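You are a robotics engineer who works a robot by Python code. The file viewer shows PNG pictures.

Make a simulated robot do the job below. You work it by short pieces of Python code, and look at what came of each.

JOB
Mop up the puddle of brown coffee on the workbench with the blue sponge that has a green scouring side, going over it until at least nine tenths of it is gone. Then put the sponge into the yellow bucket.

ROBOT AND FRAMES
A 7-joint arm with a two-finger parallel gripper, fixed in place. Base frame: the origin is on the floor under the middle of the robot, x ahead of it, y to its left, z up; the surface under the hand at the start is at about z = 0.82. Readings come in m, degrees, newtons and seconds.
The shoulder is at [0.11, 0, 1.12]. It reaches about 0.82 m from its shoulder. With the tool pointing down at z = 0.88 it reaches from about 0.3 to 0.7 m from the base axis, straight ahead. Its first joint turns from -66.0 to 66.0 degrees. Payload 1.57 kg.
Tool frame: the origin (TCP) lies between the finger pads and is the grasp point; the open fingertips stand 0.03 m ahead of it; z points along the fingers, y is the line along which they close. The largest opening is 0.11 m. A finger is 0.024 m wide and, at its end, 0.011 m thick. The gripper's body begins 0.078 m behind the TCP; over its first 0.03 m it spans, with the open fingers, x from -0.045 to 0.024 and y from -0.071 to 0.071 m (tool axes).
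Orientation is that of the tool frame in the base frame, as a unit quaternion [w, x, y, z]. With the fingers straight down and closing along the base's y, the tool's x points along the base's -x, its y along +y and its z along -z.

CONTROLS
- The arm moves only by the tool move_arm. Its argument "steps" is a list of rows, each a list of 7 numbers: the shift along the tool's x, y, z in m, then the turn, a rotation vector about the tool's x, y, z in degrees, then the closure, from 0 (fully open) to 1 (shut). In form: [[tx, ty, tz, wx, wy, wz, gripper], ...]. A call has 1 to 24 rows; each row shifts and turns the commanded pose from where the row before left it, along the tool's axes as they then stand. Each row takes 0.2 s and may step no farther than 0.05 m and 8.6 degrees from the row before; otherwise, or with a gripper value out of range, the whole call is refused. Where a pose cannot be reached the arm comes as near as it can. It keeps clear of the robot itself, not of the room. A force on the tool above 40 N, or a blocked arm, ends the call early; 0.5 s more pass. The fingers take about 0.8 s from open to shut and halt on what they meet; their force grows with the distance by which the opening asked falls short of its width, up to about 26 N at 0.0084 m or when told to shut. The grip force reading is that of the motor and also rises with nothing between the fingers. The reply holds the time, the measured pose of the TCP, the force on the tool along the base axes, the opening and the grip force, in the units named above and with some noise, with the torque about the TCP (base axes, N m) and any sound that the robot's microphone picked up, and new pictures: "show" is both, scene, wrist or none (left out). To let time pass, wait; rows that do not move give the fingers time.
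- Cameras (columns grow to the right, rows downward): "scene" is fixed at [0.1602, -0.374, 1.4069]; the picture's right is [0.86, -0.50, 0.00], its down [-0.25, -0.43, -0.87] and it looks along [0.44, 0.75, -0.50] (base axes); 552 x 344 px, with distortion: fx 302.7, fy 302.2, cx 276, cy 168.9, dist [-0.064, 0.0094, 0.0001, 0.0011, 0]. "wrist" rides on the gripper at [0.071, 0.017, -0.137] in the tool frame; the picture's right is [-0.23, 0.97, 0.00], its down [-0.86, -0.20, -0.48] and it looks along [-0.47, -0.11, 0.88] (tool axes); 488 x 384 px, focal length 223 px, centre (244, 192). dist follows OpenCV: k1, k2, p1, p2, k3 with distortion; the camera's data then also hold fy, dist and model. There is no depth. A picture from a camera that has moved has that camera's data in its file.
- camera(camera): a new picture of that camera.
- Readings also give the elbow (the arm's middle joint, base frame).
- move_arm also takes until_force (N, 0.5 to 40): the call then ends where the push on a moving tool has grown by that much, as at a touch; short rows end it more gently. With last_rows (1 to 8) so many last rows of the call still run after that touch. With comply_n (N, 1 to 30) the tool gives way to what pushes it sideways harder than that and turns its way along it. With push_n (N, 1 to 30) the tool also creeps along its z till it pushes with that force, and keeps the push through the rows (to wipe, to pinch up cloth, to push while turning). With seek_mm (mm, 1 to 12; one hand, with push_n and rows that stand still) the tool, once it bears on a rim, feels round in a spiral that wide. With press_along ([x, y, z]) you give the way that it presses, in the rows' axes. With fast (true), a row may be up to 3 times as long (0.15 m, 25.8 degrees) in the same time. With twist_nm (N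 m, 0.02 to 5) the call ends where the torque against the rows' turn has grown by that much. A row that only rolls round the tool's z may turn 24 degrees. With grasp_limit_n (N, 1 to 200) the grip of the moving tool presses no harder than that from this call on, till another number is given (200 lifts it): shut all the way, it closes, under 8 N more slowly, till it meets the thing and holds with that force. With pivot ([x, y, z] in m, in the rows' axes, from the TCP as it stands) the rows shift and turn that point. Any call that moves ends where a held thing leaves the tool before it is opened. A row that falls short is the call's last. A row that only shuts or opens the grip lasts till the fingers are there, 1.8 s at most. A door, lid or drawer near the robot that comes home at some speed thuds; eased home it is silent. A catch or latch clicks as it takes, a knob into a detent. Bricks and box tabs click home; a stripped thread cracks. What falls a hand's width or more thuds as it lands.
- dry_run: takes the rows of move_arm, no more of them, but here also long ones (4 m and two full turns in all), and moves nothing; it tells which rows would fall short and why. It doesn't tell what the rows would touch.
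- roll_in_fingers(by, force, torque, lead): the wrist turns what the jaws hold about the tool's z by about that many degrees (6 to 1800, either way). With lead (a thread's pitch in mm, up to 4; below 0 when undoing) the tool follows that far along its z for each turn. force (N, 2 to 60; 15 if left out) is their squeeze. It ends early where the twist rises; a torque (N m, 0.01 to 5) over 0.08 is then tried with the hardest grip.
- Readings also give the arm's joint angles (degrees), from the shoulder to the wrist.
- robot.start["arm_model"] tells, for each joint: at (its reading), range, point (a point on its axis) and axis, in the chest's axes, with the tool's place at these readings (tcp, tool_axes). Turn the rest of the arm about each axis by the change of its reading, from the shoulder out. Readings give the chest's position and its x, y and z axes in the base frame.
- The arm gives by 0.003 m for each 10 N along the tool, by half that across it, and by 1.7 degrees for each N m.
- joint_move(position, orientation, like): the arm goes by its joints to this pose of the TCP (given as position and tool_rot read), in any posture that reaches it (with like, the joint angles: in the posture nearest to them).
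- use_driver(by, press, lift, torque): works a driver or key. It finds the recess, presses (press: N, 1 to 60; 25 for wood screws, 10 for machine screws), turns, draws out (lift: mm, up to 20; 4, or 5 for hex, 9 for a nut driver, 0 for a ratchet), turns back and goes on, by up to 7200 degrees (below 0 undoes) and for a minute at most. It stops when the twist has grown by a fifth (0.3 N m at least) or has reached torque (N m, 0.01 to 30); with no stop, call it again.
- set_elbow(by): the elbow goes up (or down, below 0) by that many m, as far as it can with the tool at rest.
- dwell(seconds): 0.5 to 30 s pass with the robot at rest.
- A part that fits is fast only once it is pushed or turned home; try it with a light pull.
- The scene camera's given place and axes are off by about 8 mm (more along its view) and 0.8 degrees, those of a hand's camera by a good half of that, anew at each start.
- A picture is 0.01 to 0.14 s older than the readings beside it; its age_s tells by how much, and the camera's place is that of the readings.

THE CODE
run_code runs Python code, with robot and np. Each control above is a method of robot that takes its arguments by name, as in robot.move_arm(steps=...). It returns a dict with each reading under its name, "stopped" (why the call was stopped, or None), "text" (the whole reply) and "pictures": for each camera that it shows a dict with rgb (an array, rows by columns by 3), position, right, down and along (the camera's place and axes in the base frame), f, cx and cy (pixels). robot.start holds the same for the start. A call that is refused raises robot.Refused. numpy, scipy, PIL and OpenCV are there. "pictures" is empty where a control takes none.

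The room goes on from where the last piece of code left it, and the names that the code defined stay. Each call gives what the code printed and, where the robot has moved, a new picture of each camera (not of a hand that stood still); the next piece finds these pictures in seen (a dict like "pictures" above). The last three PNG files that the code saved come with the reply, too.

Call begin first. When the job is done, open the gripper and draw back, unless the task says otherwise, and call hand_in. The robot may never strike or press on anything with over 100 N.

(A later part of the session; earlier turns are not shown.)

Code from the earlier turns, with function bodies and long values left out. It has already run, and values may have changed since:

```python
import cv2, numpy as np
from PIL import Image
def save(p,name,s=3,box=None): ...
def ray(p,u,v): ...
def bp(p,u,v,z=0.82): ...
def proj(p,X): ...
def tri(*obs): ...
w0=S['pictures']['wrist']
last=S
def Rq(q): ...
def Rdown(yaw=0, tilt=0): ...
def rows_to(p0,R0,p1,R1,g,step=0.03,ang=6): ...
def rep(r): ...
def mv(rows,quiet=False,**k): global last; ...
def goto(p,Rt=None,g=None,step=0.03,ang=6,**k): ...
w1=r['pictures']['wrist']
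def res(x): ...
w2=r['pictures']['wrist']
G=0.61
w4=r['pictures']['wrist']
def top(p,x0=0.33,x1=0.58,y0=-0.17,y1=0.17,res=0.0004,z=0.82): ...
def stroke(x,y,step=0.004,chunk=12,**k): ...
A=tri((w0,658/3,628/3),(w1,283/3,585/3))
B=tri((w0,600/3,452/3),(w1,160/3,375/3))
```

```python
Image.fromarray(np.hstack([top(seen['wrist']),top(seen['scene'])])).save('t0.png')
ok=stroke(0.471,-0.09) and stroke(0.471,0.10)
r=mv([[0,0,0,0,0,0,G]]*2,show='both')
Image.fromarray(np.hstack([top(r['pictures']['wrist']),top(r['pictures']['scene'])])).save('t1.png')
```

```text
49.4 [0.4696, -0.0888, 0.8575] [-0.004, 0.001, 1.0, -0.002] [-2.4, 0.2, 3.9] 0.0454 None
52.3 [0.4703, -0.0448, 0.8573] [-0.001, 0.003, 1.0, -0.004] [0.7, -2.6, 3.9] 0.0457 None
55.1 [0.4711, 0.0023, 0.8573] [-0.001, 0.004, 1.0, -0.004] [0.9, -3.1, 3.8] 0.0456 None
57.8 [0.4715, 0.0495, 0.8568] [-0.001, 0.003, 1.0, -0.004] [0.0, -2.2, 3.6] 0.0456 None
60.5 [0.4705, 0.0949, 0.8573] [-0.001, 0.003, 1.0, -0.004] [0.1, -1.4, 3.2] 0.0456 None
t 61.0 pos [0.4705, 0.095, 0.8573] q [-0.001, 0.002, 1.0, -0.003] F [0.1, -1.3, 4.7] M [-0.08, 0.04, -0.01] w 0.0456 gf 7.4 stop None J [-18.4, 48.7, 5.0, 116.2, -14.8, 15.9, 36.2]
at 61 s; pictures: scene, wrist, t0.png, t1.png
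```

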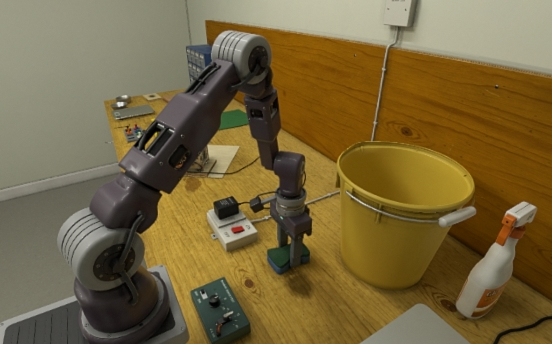

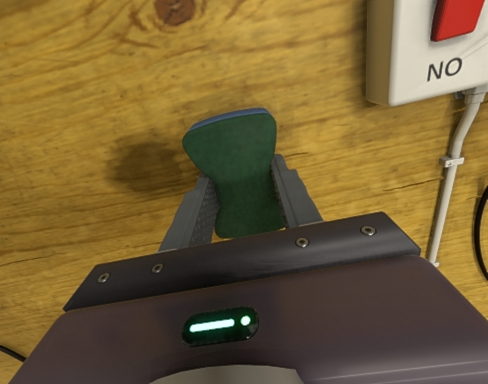

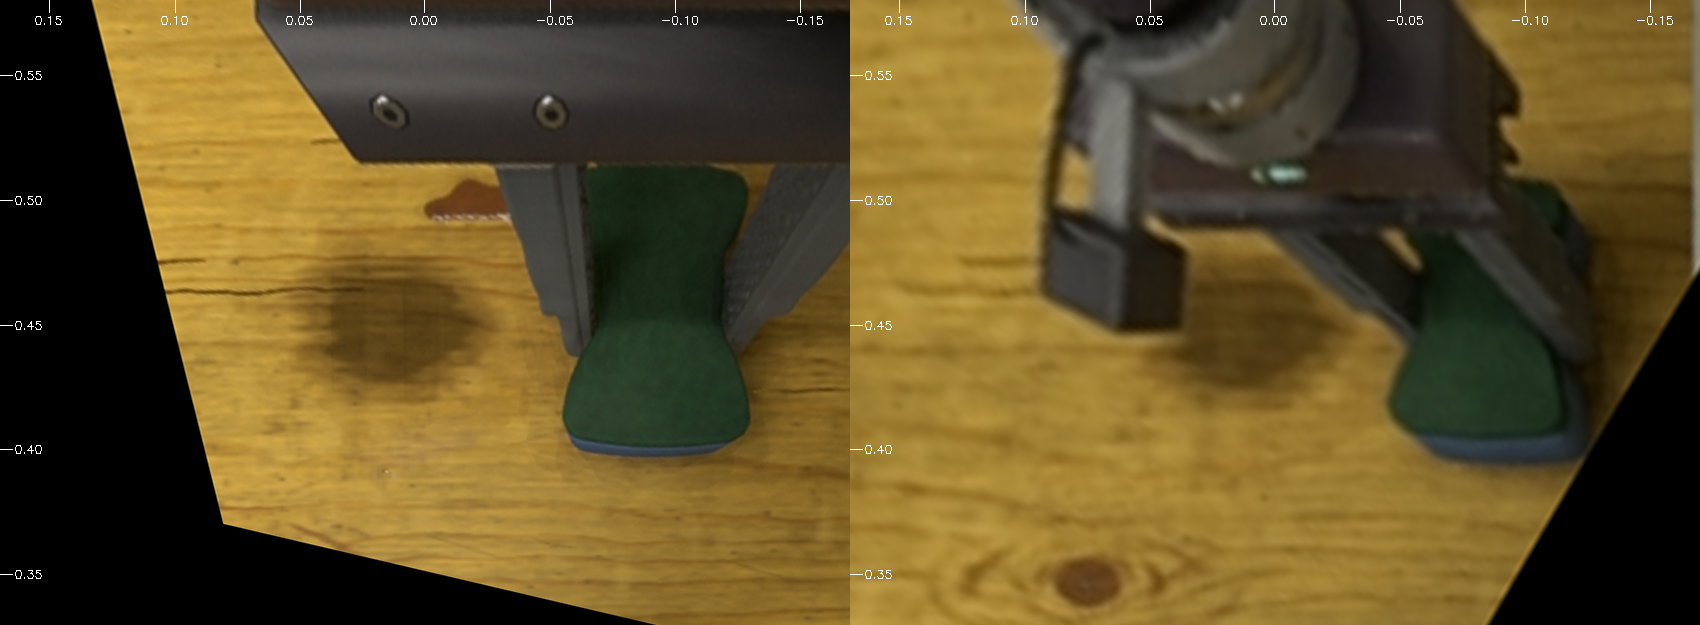

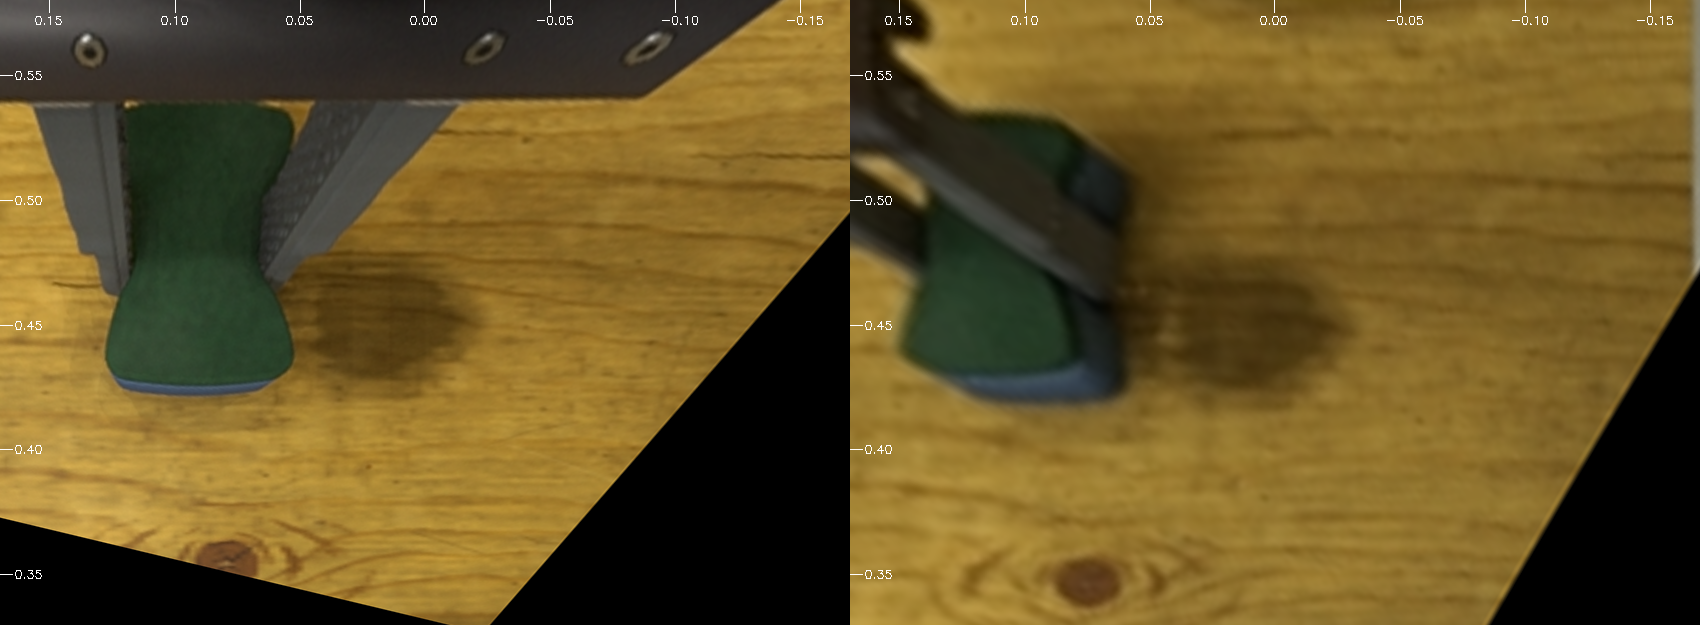

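```python
def dark(p):
    im=top(p).astype(float)
    def m(x0,x1,y0,y1): return im[int((0.58-x1)/0.0004):int((0.58-x0)/0.0004),int((0.17-y1)/0.0004):int((0.17-y0)/0.0004)].mean((0,1))
    return m(0.437,0.462,-0.005,0.025)/m(0.385,0.405,-0.005,0.025)
print('before',dark(last['pictures']['wrist']),dark(last['pictures']['scene']))
stroke(0.449,0.095,step=0.006)
r=mv([[0,0,0.001,0,0,0,G]]*2+[[0,0,0,0,0,0,G]]*4)
stroke(0.449,0.045,step=0.008)
for i in range(3):
    if not (stroke(0.449,-0.035,step=0.01) and stroke(0.449,0.05,step=0.01)): break
stroke(0.449,0.10,step=0.01)
r=mv([[0,0,0,0,0,0,G]]*2,show='both')
print('after',dark(last['pictures']['wrist']),dark(last['pictures']['scene']))
Image.fromarray(np.hstack([top(r['pictures']['wrist']),top(r['pictures']['scene'])])).save('t1.png')
```

```text
before [0.5074 0.4726 0.3827] [0.5031 0.4679 0.381 ]
62.1 [0.4504, 0.0971, 0.8574] [0.001, 0.001, 1.0, 0.0] [2.2, 0.1, 2.7] 0.0456 None
t 63.4 pos [0.4502, 0.0976, 0.8561] q [0.0, 0.001, 1.0, 0.0] F [1.5, 0.4, 6.0] M [-0.02, -0.07, -0.01] w 0.0457 gf 7.0 stop None J [-20.8, 47.7, 3.5, 121.0, -13.6, 11.6, 36.7]
65.3 [0.4482, 0.0453, 0.8579] [0.0, 0.002, 1.0, 0.002] [0.8, 2.7, 5.6] 0.0455 None
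67.7 [0.4485, -0.034, 0.8559] [-0.001, 0.002, 1.0, 0.003] [0.0, 4.0, 6.9] 0.0458 None
70.0 [0.4486, 0.0477, 0.8543] [0.0, 0.002, 1.0, -0.004] [0.4, -2.2, 5.5] 0.0457 None
72.2 [0.4508, -0.0352, 0.8544] [0.0, 0.001, 1.0, 0.001] [-0.7, 3.6, 5.9] 0.0457 None
74.3 [0.4479, 0.048, 0.8543] [0.0, 0.002, 1.0, -0.006] [0.7, -3.9, 6.5] 0.0457 None
76.5 [0.4501, -0.0308, 0.8542] [-0.001, 0.0, 1.0, 0.002] [-1.7, 4.3, 6.5] 0.0457 None
78.8 [0.448, 0.0474, 0.8538] [-0.001, 0.002, 1.0, -0.004] [0.5, -3.7, 6.1] 0.0457 None
80.4 [0.4491, 0.0988, 0.8545] [-0.001, 0.001, 1.0, -0.004] [-0.5, -3.3, 5.5] 0.0458 None
t 80.9 pos [0.449, 0.0988, 0.8546] q [-0.001, 0.001, 1.0, -0.004] F [0.6, -3.0, 4.4] M [-0.1, -0.01, -0.04] w 0.0458 gf 7.2 stop None J [-22.5, 48.2, 2.1, 120.1, -9.1, 12.1, 33.0]
after [0.5285 0.505  0.5196] [0.5398 0.5344 0.6958]
at 81 s; pictures: scene, wrist, t1.png
```

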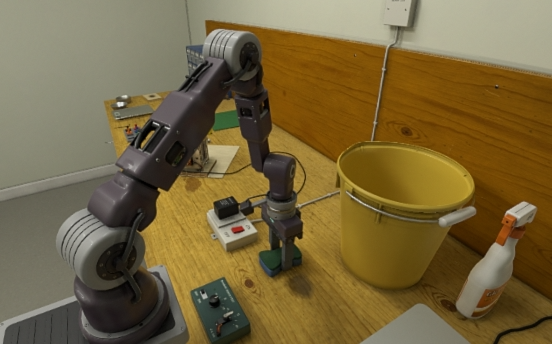

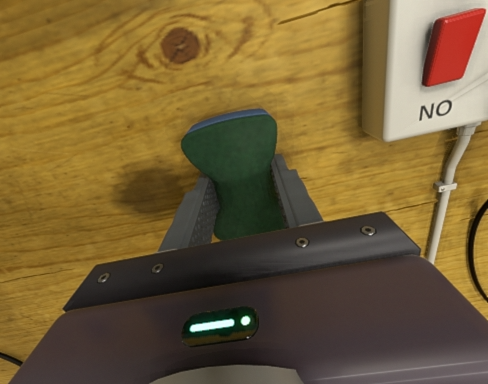

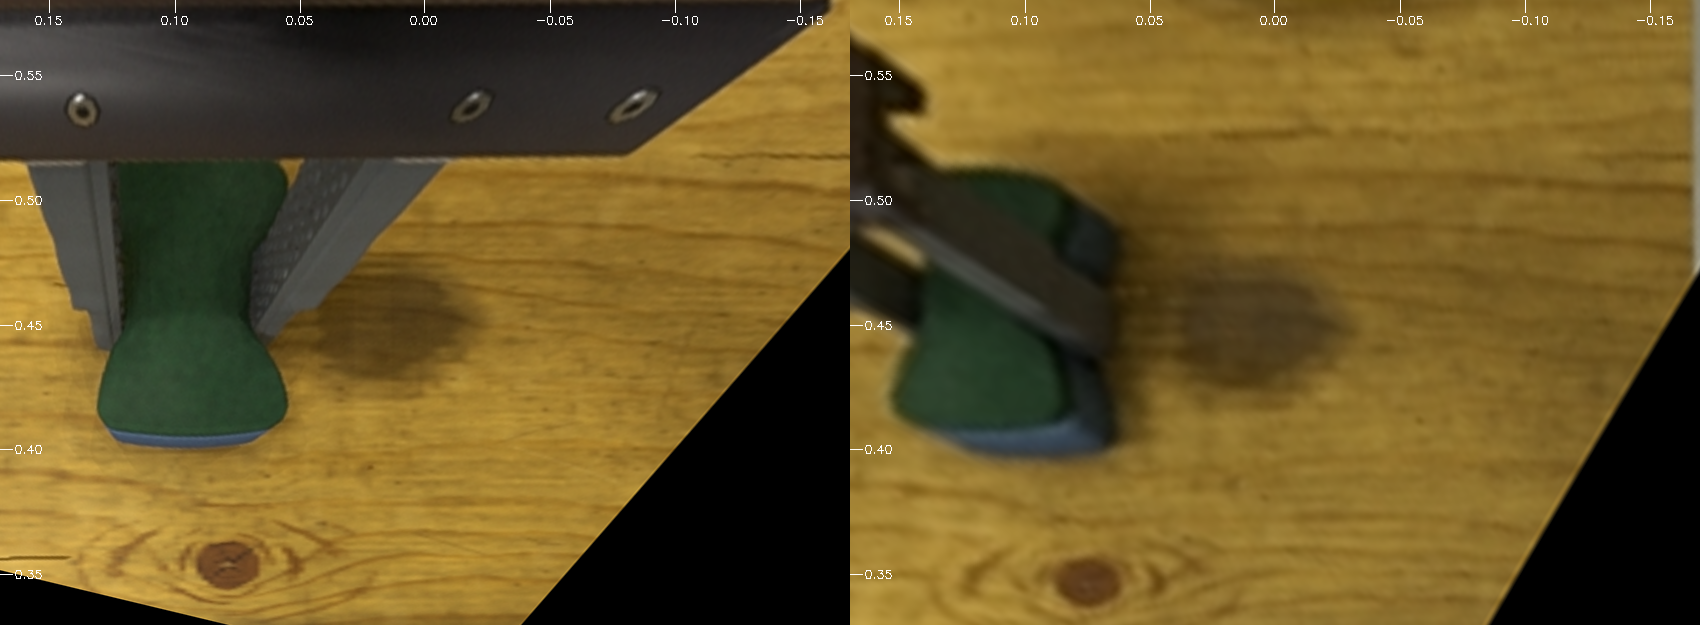

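```python
r=goto([0.449,0.10,0.89],Rdown(0),step=0.01)
VIEW=[0.47,0.125,0.92]
r=goto(VIEW,Rdown(0),step=0.015)
r=mv([[0,0,0,0,0,0,G]]*2,show='both')
v1=r['pictures']
print('after',dark(v1['wrist']),dark(v1['scene']))
Image.fromarray(np.hstack([top(v1['wrist']),top(v1['scene'])])).save('t1.png')
save(v1['wrist'],'w.png',5,(60,60,300,260));save(v1['scene'],'s.png',8,(250,210,360,320))
```

```text
t 82.1 pos [0.4485, 0.1041, 0.8873] q [-0.002, 0.002, 1.0, 0.005] F [-0.4, 0.7, -1.0] M [-0.01, -0.01, 0.0] w 0.0454 gf 6.4 stop None J [-18.9, 42.4, 6.7, 121.2, -13.6, 17.1, 37.0]
t 83.1 pos [0.4712, 0.1233, 0.9197] q [-0.001, -0.002, 1.0, -0.002] F [0.4, 0.6, -0.5] M [-0.01, 0.01, -0.01] w 0.0454 gf 8.0 stop None J [-19.4, 40.0, 9.2, 113.4, -13.1, 27.8, 37.9]
t 83.6 pos [0.4711, 0.1232, 0.9194] q [-0.001, -0.002, 1.0, -0.001] F [0.4, -0.3, 0.1] M [0.0, -0.01, 0.0] w 0.0454 gf 7.2 stop None J [-19.4, 40.0, 9.2, 113.5, -13.1, 27.6, 37.8]
after [0.5244 0.4917 0.4453] [0.5476 0.5356 0.6433]
at 84 s; pictures: scene, wrist, t1.png, w.png, s.png
```

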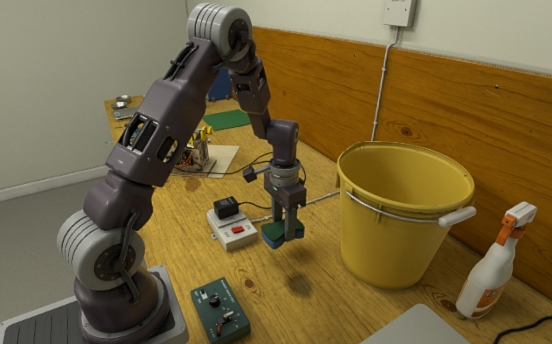

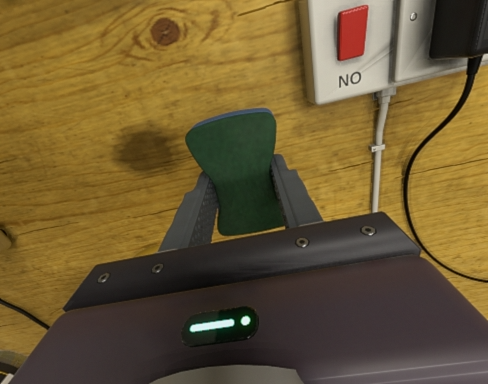

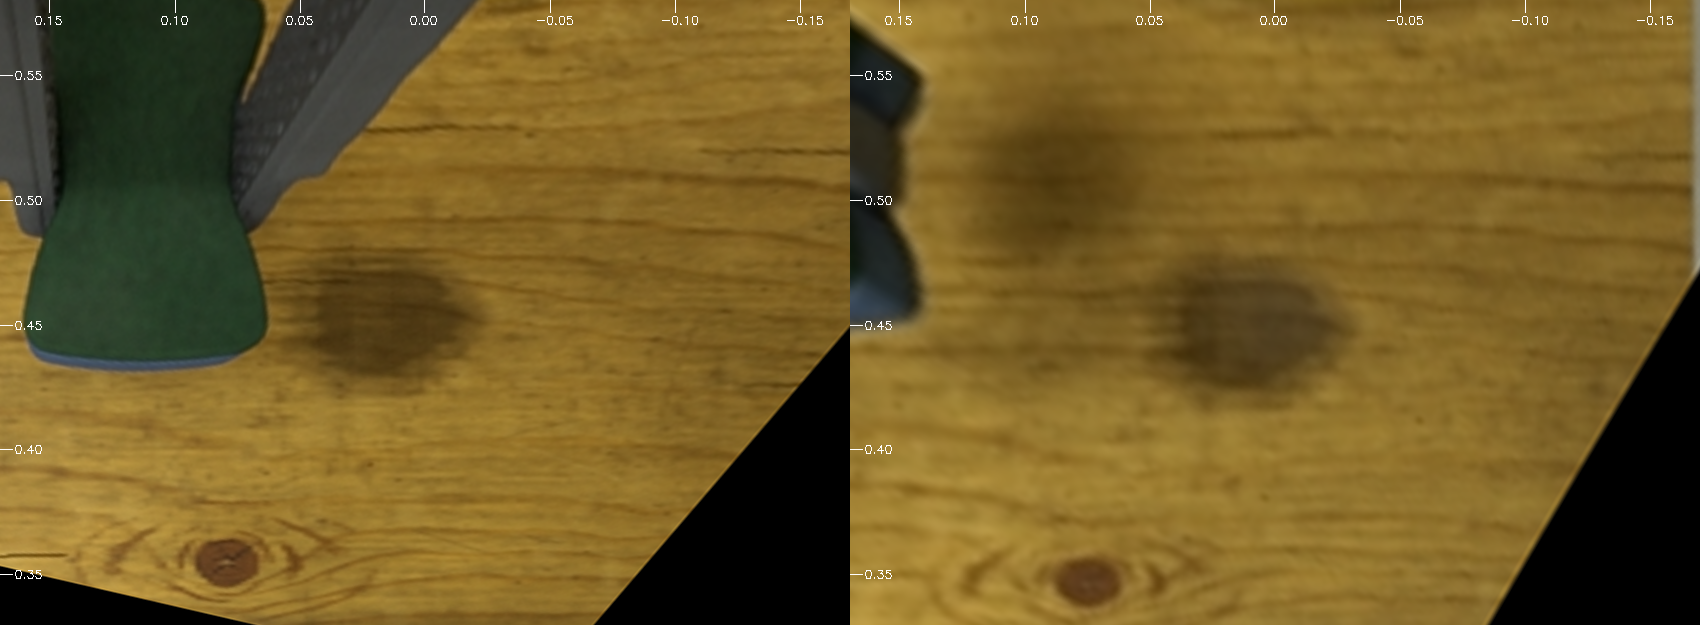

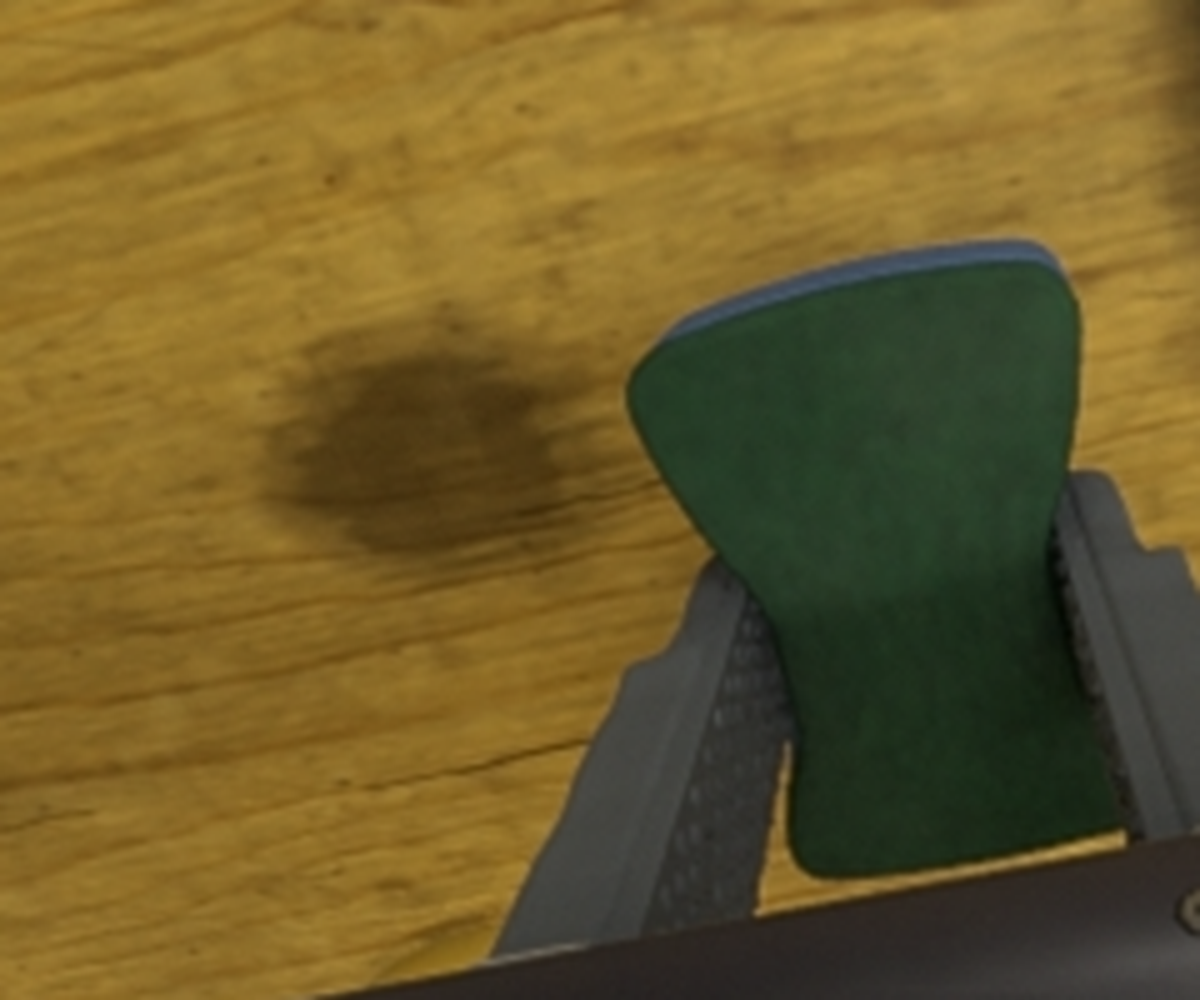

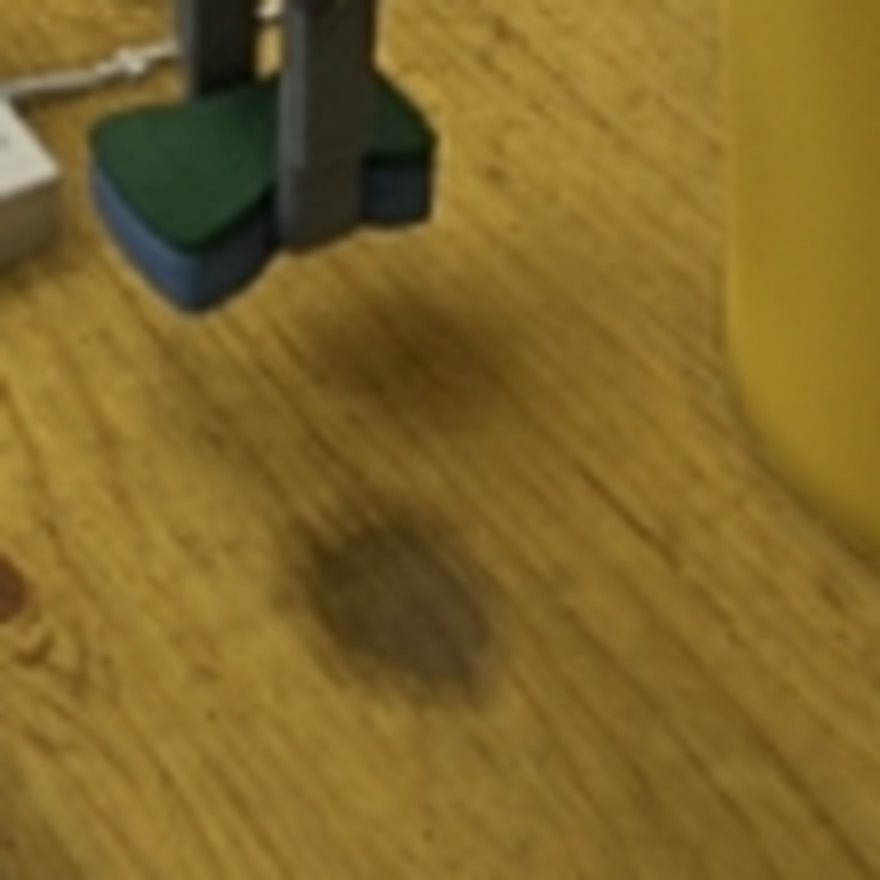

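```python
T_pass1=np.array(Image.open('t0.png'))[:,:850]
Image.fromarray(T_pass1).save('keep_pass1.png')
def scrub(n,z=0.853,x=0.449,y0=-0.02,y1=0.04,step=0.015):
    goto([x,y1,0.88],Rdown(0),step=0.015,quiet=True)
    goto([x,y1,0.864],Rdown(0),step=0.005,quiet=True)
    goto([x,y1,z],Rdown(0),step=0.002,quiet=True)
    rep(mv([[0,0,0,0,0,0,G]]*4,quiet=True))
    R0=Rq(last['tool_rot']);m=int(np.ceil((y1-y0)/step));d=(y1-y0)/m
    cyc=[[0,-d,0,0,0,0,G]]*m+[[0,d,0,0,0,0,G]]*m
    k=24//len(cyc)
    for i in range(int(np.ceil(n/k))):
        r=mv(cyc*k,quiet=True)
        print(r['time_s'],r['position'],r['wrist_force'],r['grip_width'],r['stopped'])
        if r['stopped'] or np.linalg.norm(r['wrist_force'])>20: break
def look():
    p=last['position'];goto([p[0],p[1],0.89],Rdown(0),step=0.01,quiet=True)
    goto(VIEW,Rdown(0),step=0.015,quiet=True)
    v=mv([[0,0,0,0,0,0,G]]*2,show='both')['pictures']
    print('dark',dark(v['wrist']),dark(v['scene']))
    return v
scrub(12,z=0.8535)
v2=look()
cr=lambda im:im[200:450,250:560]
save(np.hstack([cr(T_pass1),cr(top(v1['wrist'])),cr(top(v2['wrist']))]),'c.png',1.8)
```

```text
t 88.8 pos [0.4497, 0.039, 0.8562] q [0.002, 0.002, 1.0, -0.001] F [0.3, -0.2, 3.2] M [0.02, -0.01, 0.0] w 0.0457 gf 7.1 stop None J [-12.2, 47.0, 2.8, 124.9, -15.5, 8.1, 29.7]
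94.0 [0.4506, 0.0397, 0.8538] [0.1, -3.0, 5.3] 0.0459 None
99.2 [0.4496, 0.0408, 0.8551] [0.3, -2.2, 4.2] 0.0459 None
104.5 [0.45, 0.0392, 0.8554] [-0.1, -1.7, 3.2] 0.0459 None
109.7 [0.4501, 0.0386, 0.8561] [-1.1, -2.5, 3.0] 0.0459 None
t 113.5 pos [0.4692, 0.1251, 0.9189] q [0.002, 0.002, 1.0, -0.003] F [-0.7, 1.1, -0.5] M [-0.05, -0.03, 0.03] w 0.0459 gf 7.4 stop None J [-21.4, 40.0, 6.9, 113.4, -10.3, 27.1, 36.0]
dark [0.5293 0.4994 0.4634] [0.5544 0.5414 0.6656]
at 113 s; pictures: scene, wrist, keep_pass1.png, c.png
```

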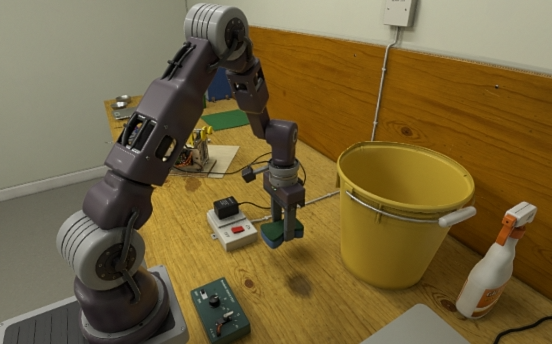

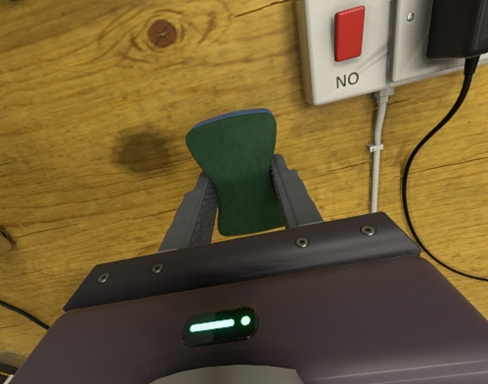

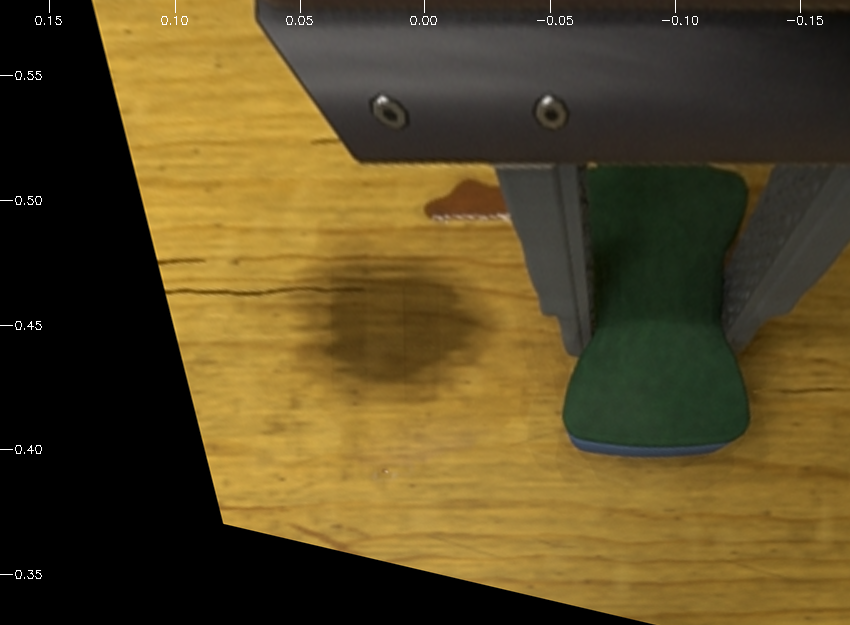

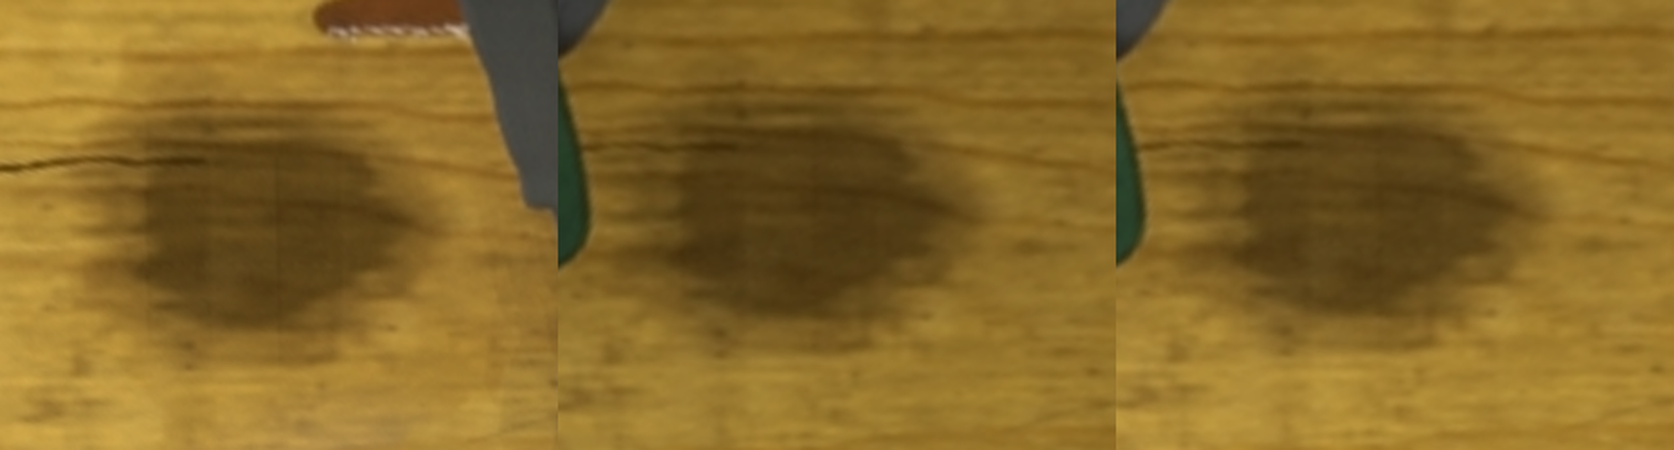

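```python
c=robot.camera(camera='scene');print(c.keys())
def avg(cam,n=6):
    ps=[robot.camera(camera=cam)['pictures'][cam] for _ in range(n)]
    p=dict(ps[0]);p['rgb']=np.mean([q['rgb'] for q in ps],0).astype(np.float32);return p
def meas():
    a={c:avg(c) for c in ('scene','wrist')}
    print('dark',dark(a['wrist']),dark(a['scene']));return a
a0=meas()
robot.dwell(seconds=30);last=robot.dwell(seconds=30)
a1=meas()
def prof(im): return im[int((0.58-0.455)/0.0004):int((0.58-0.44)/0.0004),:,0].astype(float).mean(0)[280:560:12].round()
print('y',(0.17-np.arange(280,560,12)*0.0004).round(3))
for n,im in [('w2',top(w2)),('pass1',T_pass1),('v1',top(v1['wrist'])),('v2',top(v2['wrist'])),('a1',top(a1['wrist']))]: print(n,prof(im))
save(np.hstack([cr(top(w2)),cr(top(w4)),cr(top(a1['wrist'])).clip(0,255).astype(np.uint8)]),'c.png',1.8)
```

```text
dict_keys(['stopped', 'text', 'taken', 'pictures'])
dark [0.5277 0.4965 0.4586] [0.5547 0.542  0.6656]
dark [0.5286 0.4978 0.461 ] [0.5551 0.5425 0.667 ]
y [ 0.058  0.053  0.048  0.044  0.039  0.034  0.029  0.024  0.02   0.015
  0.01   0.005  0.    -0.004 -0.009 -0.014 -0.019 -0.024 -0.028 -0.033
 -0.038 -0.043 -0.048 -0.052]
w2 [105.  71.  59.  49.  44.  43.  46.  46.  45.  44.  43.  42.  43.  45.
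  48.  53.  61.  69.  74.  73.  75.  77.  80.  86.]
pass1 [176. 173. 151. 132. 116.  91.  89.  90.  95.  95.  91.  86.  85.  88.
  91.  93. 109. 128. 146. 159. 153. 148. 137. 124.]
v1 [122. 110.  99.  88.  76.  77.  80.  83.  82.  81.  78.  77.  79.  83.
  85.  96. 111. 125. 136. 134. 136. 137. 140. 139.]
v2 [140. 127. 115. 105.  88.  86.  86.  93.  91.  90.  87.  86.  87.  91.
  96. 103. 120. 134. 150. 150. 150. 150. 156. 155.]
a1 [136. 123. 112. 102.  86.  84.  83.  91.  89.  87.  85.  84.  85.  89.
  93. 100. 117. 131. 145. 146. 146. 147. 152. 151.]
at 173 s; pictures: scene, wrist, c.png
```

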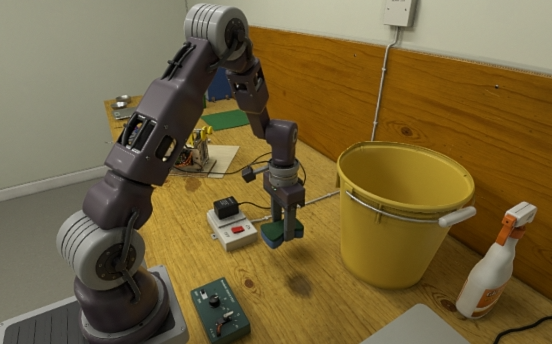

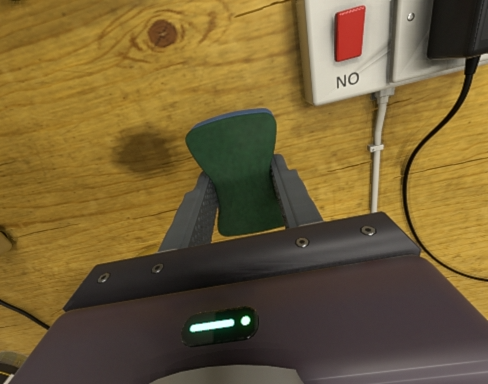

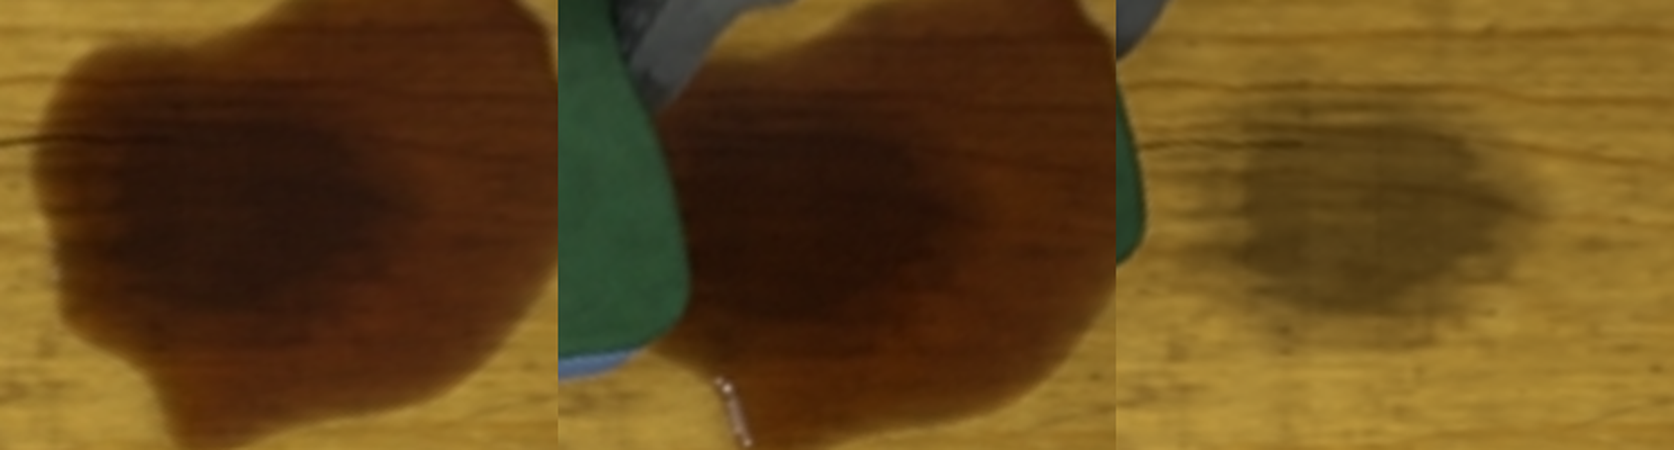

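```python
goto([0.449,0.01,0.89],Rdown(0),step=0.015)
goto([0.449,0.01,0.859],Rdown(0),step=0.004)
for g in (0.55,0.48,0.40,0.33):
    G=g;mv([[0,0,0,0,0,0,G]]*2,quiet=True)
rep(last)
goto([0.449,0.01,0.865],Rdown(0),step=0.002)
G=0.63
r=mv([[0,0,0,0,0,0,G]]*8,show='both')
save(r['pictures']['wrist'],'w.png',5,(130,80,370,270));save(r['pictures']['scene'],'s.png',8,(250,230,360,330))
```

```text
t 175.6 pos [0.4497, 0.0115, 0.8911] q [-0.003, 0.001, 1.0, 0.002] F [-0.9, -0.2, -0.3] M [0.02, 0.0, 0.02] w 0.0459 gf 7.1 stop None J [-5.0, 40.9, 5.7, 124.8, -13.1, 15.0, 22.2]
t 177.7 pos [0.4498, 0.0102, 0.8586] q [0.002, -0.004, 1.0, 0.001] F [0.5, -0.1, 2.1] M [0.0, -0.03, 0.0] w 0.0459 gf 7.5 stop None J [-7.3, 46.5, 2.7, 124.9, -13.6, 8.7, 22.2]
t 181.7 pos [0.4491, 0.0098, 0.8591] q [0.002, -0.004, 1.0, 0.001] F [-0.2, -0.3, 0.4] M [-0.02, -0.02, 0.03] w 0.0741 gf 0.1 stop None J [-7.4, 46.5, 2.6, 125.0, -13.6, 8.5, 22.2]
t 182.6 pos [0.4492, 0.0099, 0.8641] q [0.001, 0.001, 1.0, 0.0] F [-0.4, 0.1, -0.6] M [-0.02, -0.02, 0.03] w 0.0741 gf 0.1 stop None J [-7.2, 45.5, 2.9, 125.2, -13.2, 9.5, 22.5]
t 186.0 pos [0.4498, 0.0081, 0.8648] q [0.001, 0.001, 1.0, 0.0] F [-0.6, -1.0, 2.7] M [-0.03, 0.01, 0.05] w 0.0434 gf 7.5 stop None J [-7.1, 45.4, 3.0, 125.0, -13.2, 9.6, 22.4]
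at 186 s; pictures: scene, wrist, w.png, s.png
```

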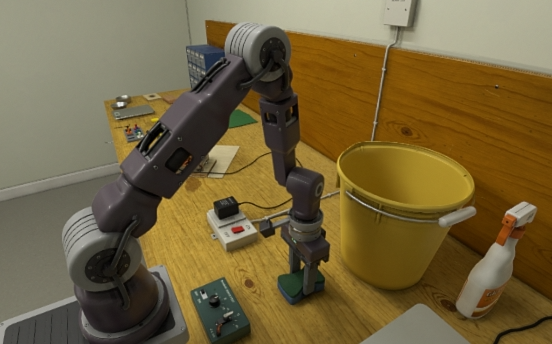

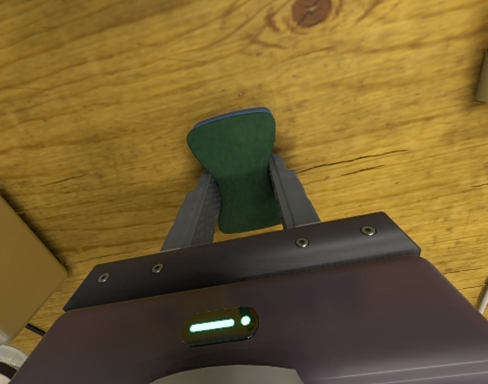

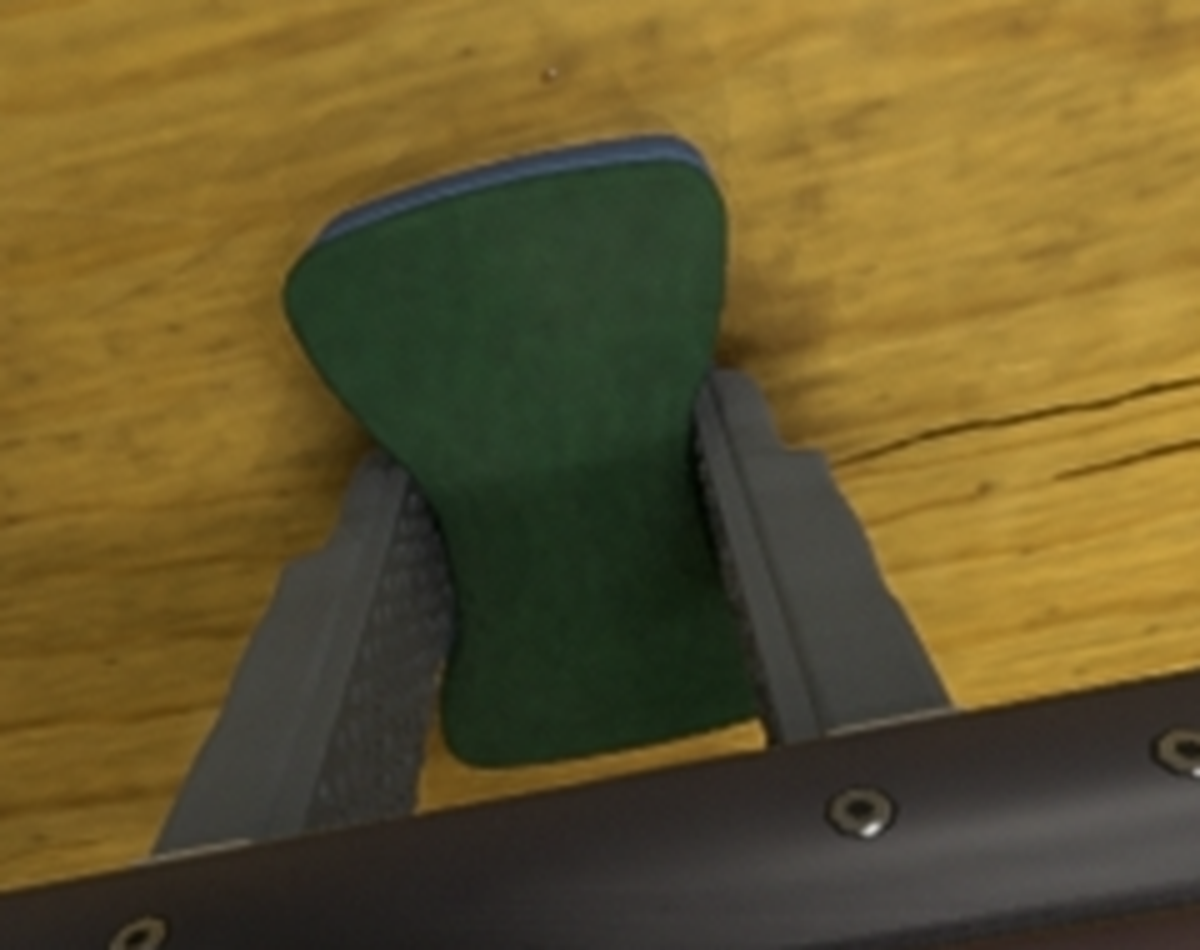

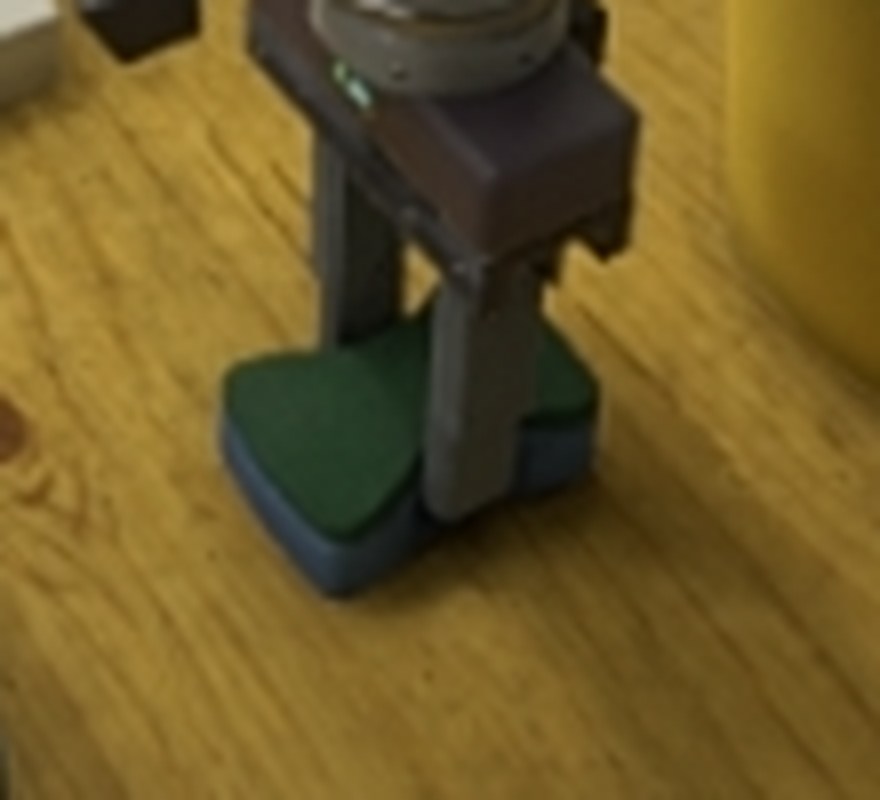

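```python
for i in range(10):
    r=mv([[0,0,0.0015,0,0,0,G]]+[[0,0,0,0,0,0,G]]*3,quiet=True)
    print(r['position'],r['wrist_force'])
    if r['wrist_force'][2]>10 or r['position'][2]<0.8545: break
cyc=[[0,0.008,0,0,0,0,G]]*3+[[0,-0.008,0,0,0,0,G]]*6+[[0,0.008,0,0,0,0,G]]*3
for i in range(4):
    r=mv(cyc*2,quiet=True);print(r['position'],r['wrist_force'],r['grip_width'],r['stopped'])
    if r['stopped'] or r['position'][2]<0.852: break
v3=look();a2=meas()
Image.fromarray(np.hstack([top(v3['wrist']),top(v3['scene'])])).save('t1.png')
```

```text
[0.4504, 0.0096, 0.8637] [0.5, -0.9, 2.8]
[0.4495, 0.0097, 0.8634] [-0.7, -0.2, 5.6]
[0.45, 0.0094, 0.8614] [-1.0, 0.3, 5.9]
[0.4502, 0.0102, 0.8597] [-1.1, -0.5, 6.0]
[0.4491, 0.0095, 0.8591] [0.2, 0.1, 7.5]
[0.4488, 0.0092, 0.8589] [0.0, -1.0, 9.7]
[0.4511, 0.0109, 0.8574] [0.3, -1.2, 12.0]
[0.4504, 0.0088, 0.8557] [0.4, -4.9, 8.3] 0.0433 None
[0.4503, 0.0087, 0.8556] [0.5, -4.3, 6.6] 0.0433 None
[0.449, 0.0074, 0.855] [-0.2, -4.7, 6.2] 0.0433 None
[0.4502, 0.0082, 0.8544] [-0.2, -5.6, 8.8] 0.0436 None
t 217.3 pos [0.4691, 0.1254, 0.918] q [0.003, 0.002, 1.0, 0.001] F [0.3, -0.5, 0.1] M [0.0, 0.01, 0.03] w 0.0433 gf 6.9 stop None J [-20.4, 39.9, 8.2, 114.2, -12.1, 26.3, 37.7]
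dark [0.5282 0.4968 0.4619] [0.5576 0.5444 0.6785]
dark [0.5282 0.4974 0.4612] [0.5562 0.5456 0.6804]
at 217 s; pictures: scene, wrist, t1.png
```

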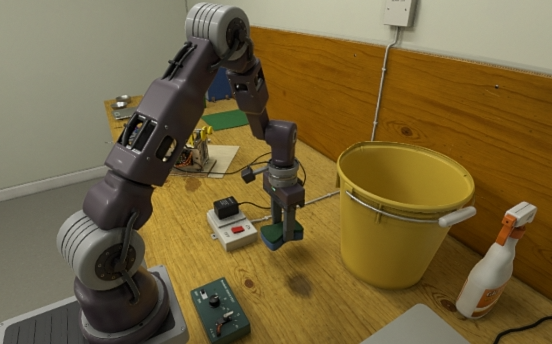

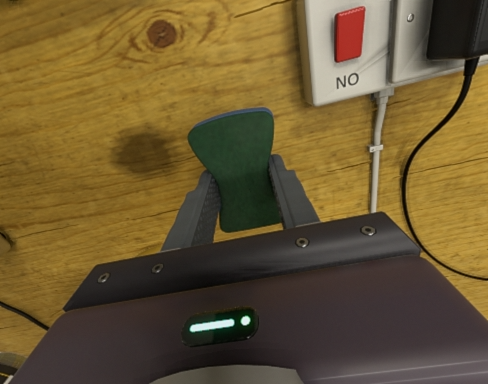

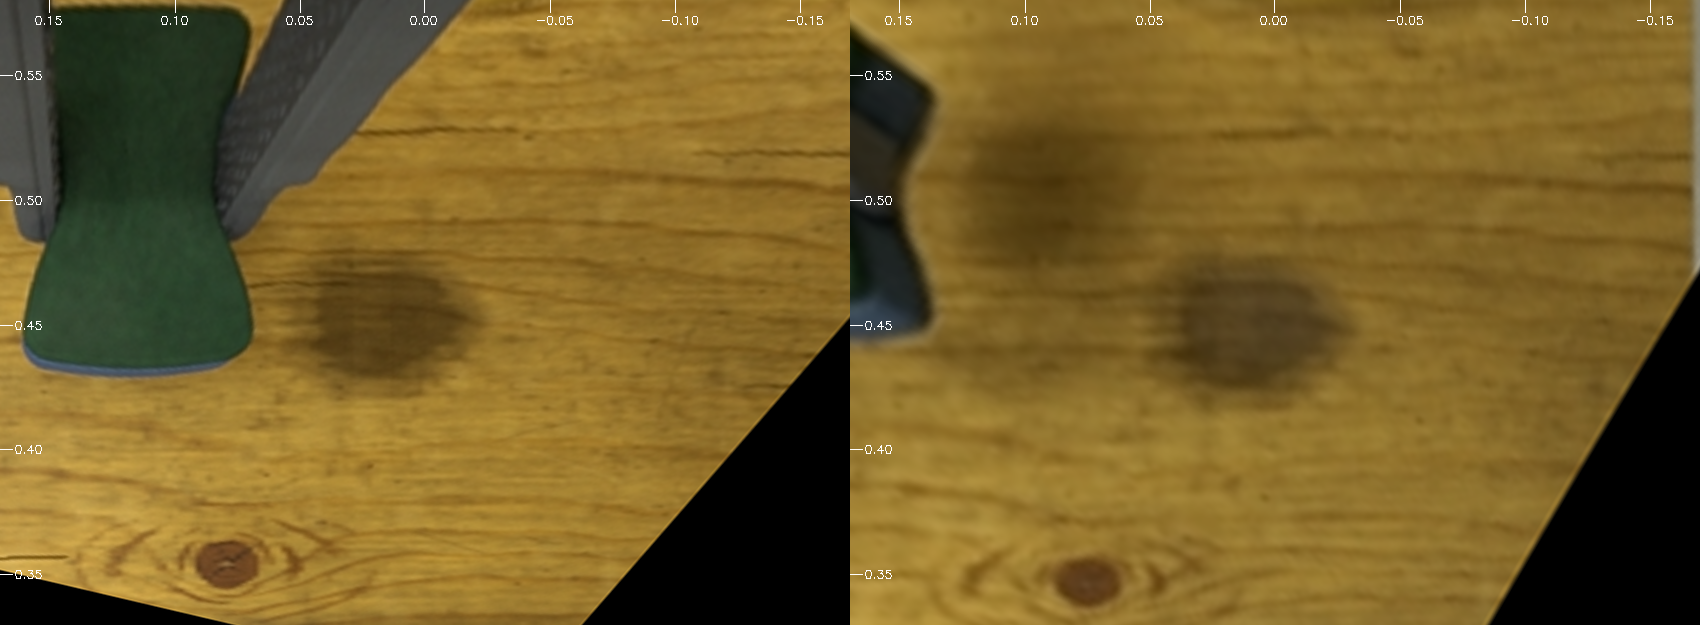

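```python
goto([0.434,0.075,0.885],Rdown(0),step=0.012)
goto([0.434,0.075,0.868],Rdown(0),step=0.004)
for i in range(12):
    r=mv([[0,0,0.0015,0,0,0,G]]+[[0,0,0,0,0,0,G]]*3,quiet=True)
    if r['wrist_force'][2]>3 or r['position'][2]<0.8545: break
rep(r)
ok=stroke(0.433,-0.07,step=0.005) and stroke(0.468,-0.07,step=0.005) and stroke(0.468,0.09,step=0.005)
v4=look();rep(last)
Image.fromarray(np.hstack([top(v4['wrist']),top(v4['scene'])])).save('t1.png')
save(v4['wrist'],'w.png',4,(0,0,330,280));save(v4['scene'],'s.png',8,(240,200,370,340))
```

```text
t 218.8 pos [0.4349, 0.0737, 0.8866] q [-0.002, 0.001, 1.0, 0.0] F [-0.3, 0.1, -1.0] M [-0.04, 0.02, -0.01] w 0.0433 gf 6.6 stop None J [-17.2, 41.3, 4.5, 126.3, -12.9, 13.0, 33.4]
t 220.1 pos [0.4325, 0.0768, 0.8679] q [0.002, 0.002, 1.0, -0.002] F [0.4, 0.5, -0.1] M [0.01, 0.0, 0.0] w 0.0433 gf 6.6 stop None J [-19.5, 44.4, 2.3, 126.8, -12.7, 8.9, 33.9]
t 224.6 pos [0.4325, 0.0756, 0.862] q [0.002, 0.001, 1.0, -0.001] F [0.4, 0.0, 4.2] M [0.01, 0.02, -0.02] w 0.0434 gf 8.0 stop None J [-19.8, 45.7, 1.9, 126.8, -12.7, 7.6, 33.9]
227.5 [0.4355, 0.0179, 0.8598] [0.002, 0.0, 1.0, -0.001] [0.1, 2.6, 3.2] 0.0433 None
230.2 [0.4337, -0.0423, 0.8607] [0.002, 0.0, 1.0, -0.001] [-0.1, 2.7, 2.4] 0.0433 None
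231.7 [0.4344, -0.071, 0.8606] [0.0, 0.001, 1.0, 0.0] [-0.8, 2.3, 3.5] 0.0433 None
233.4 [0.4667, -0.0689, 0.8607] [-0.002, 0.001, 1.0, -0.001] [-1.8, -1.0, 2.4] 0.0433 None
236.3 [0.4677, -0.0107, 0.8599] [0.001, 0.001, 1.0, -0.002] [0.0, -3.3, 2.7] 0.0433 None
239.2 [0.4673, 0.0495, 0.8617] [0.001, 0.001, 1.0, -0.002] [0.1, -2.1, 2.8] 0.0433 None
241.2 [0.4677, 0.0895, 0.8626] [0.002, 0.001, 1.0, -0.002] [0.6, -2.4, 2.6] 0.0433 None
t 243.9 pos [0.4708, 0.1248, 0.9198] q [0.001, -0.001, 1.0, -0.001] F [0.4, 0.3, -0.3] M [-0.02, -0.03, 0.02] w 0.0431 gf 6.8 stop None J [-18.6, 39.7, 10.5, 114.2, -15.1, 27.3, 40.2]
dark [0.5215 0.4897 0.4485] [0.5513 0.5409 0.6764]
t 243.9 pos [0.4708, 0.1248, 0.9198] q [0.001, -0.001, 1.0, -0.001] F [0.4, 0.3, -0.3] M [-0.02, -0.03, 0.02] w 0.0431 gf 6.8 stop None J [-18.6, 39.7, 10.5, 114.2, -15.1, 27.3, 40.2]
at 244 s; pictures: scene, wrist, t1.png, w.png, s.png
```

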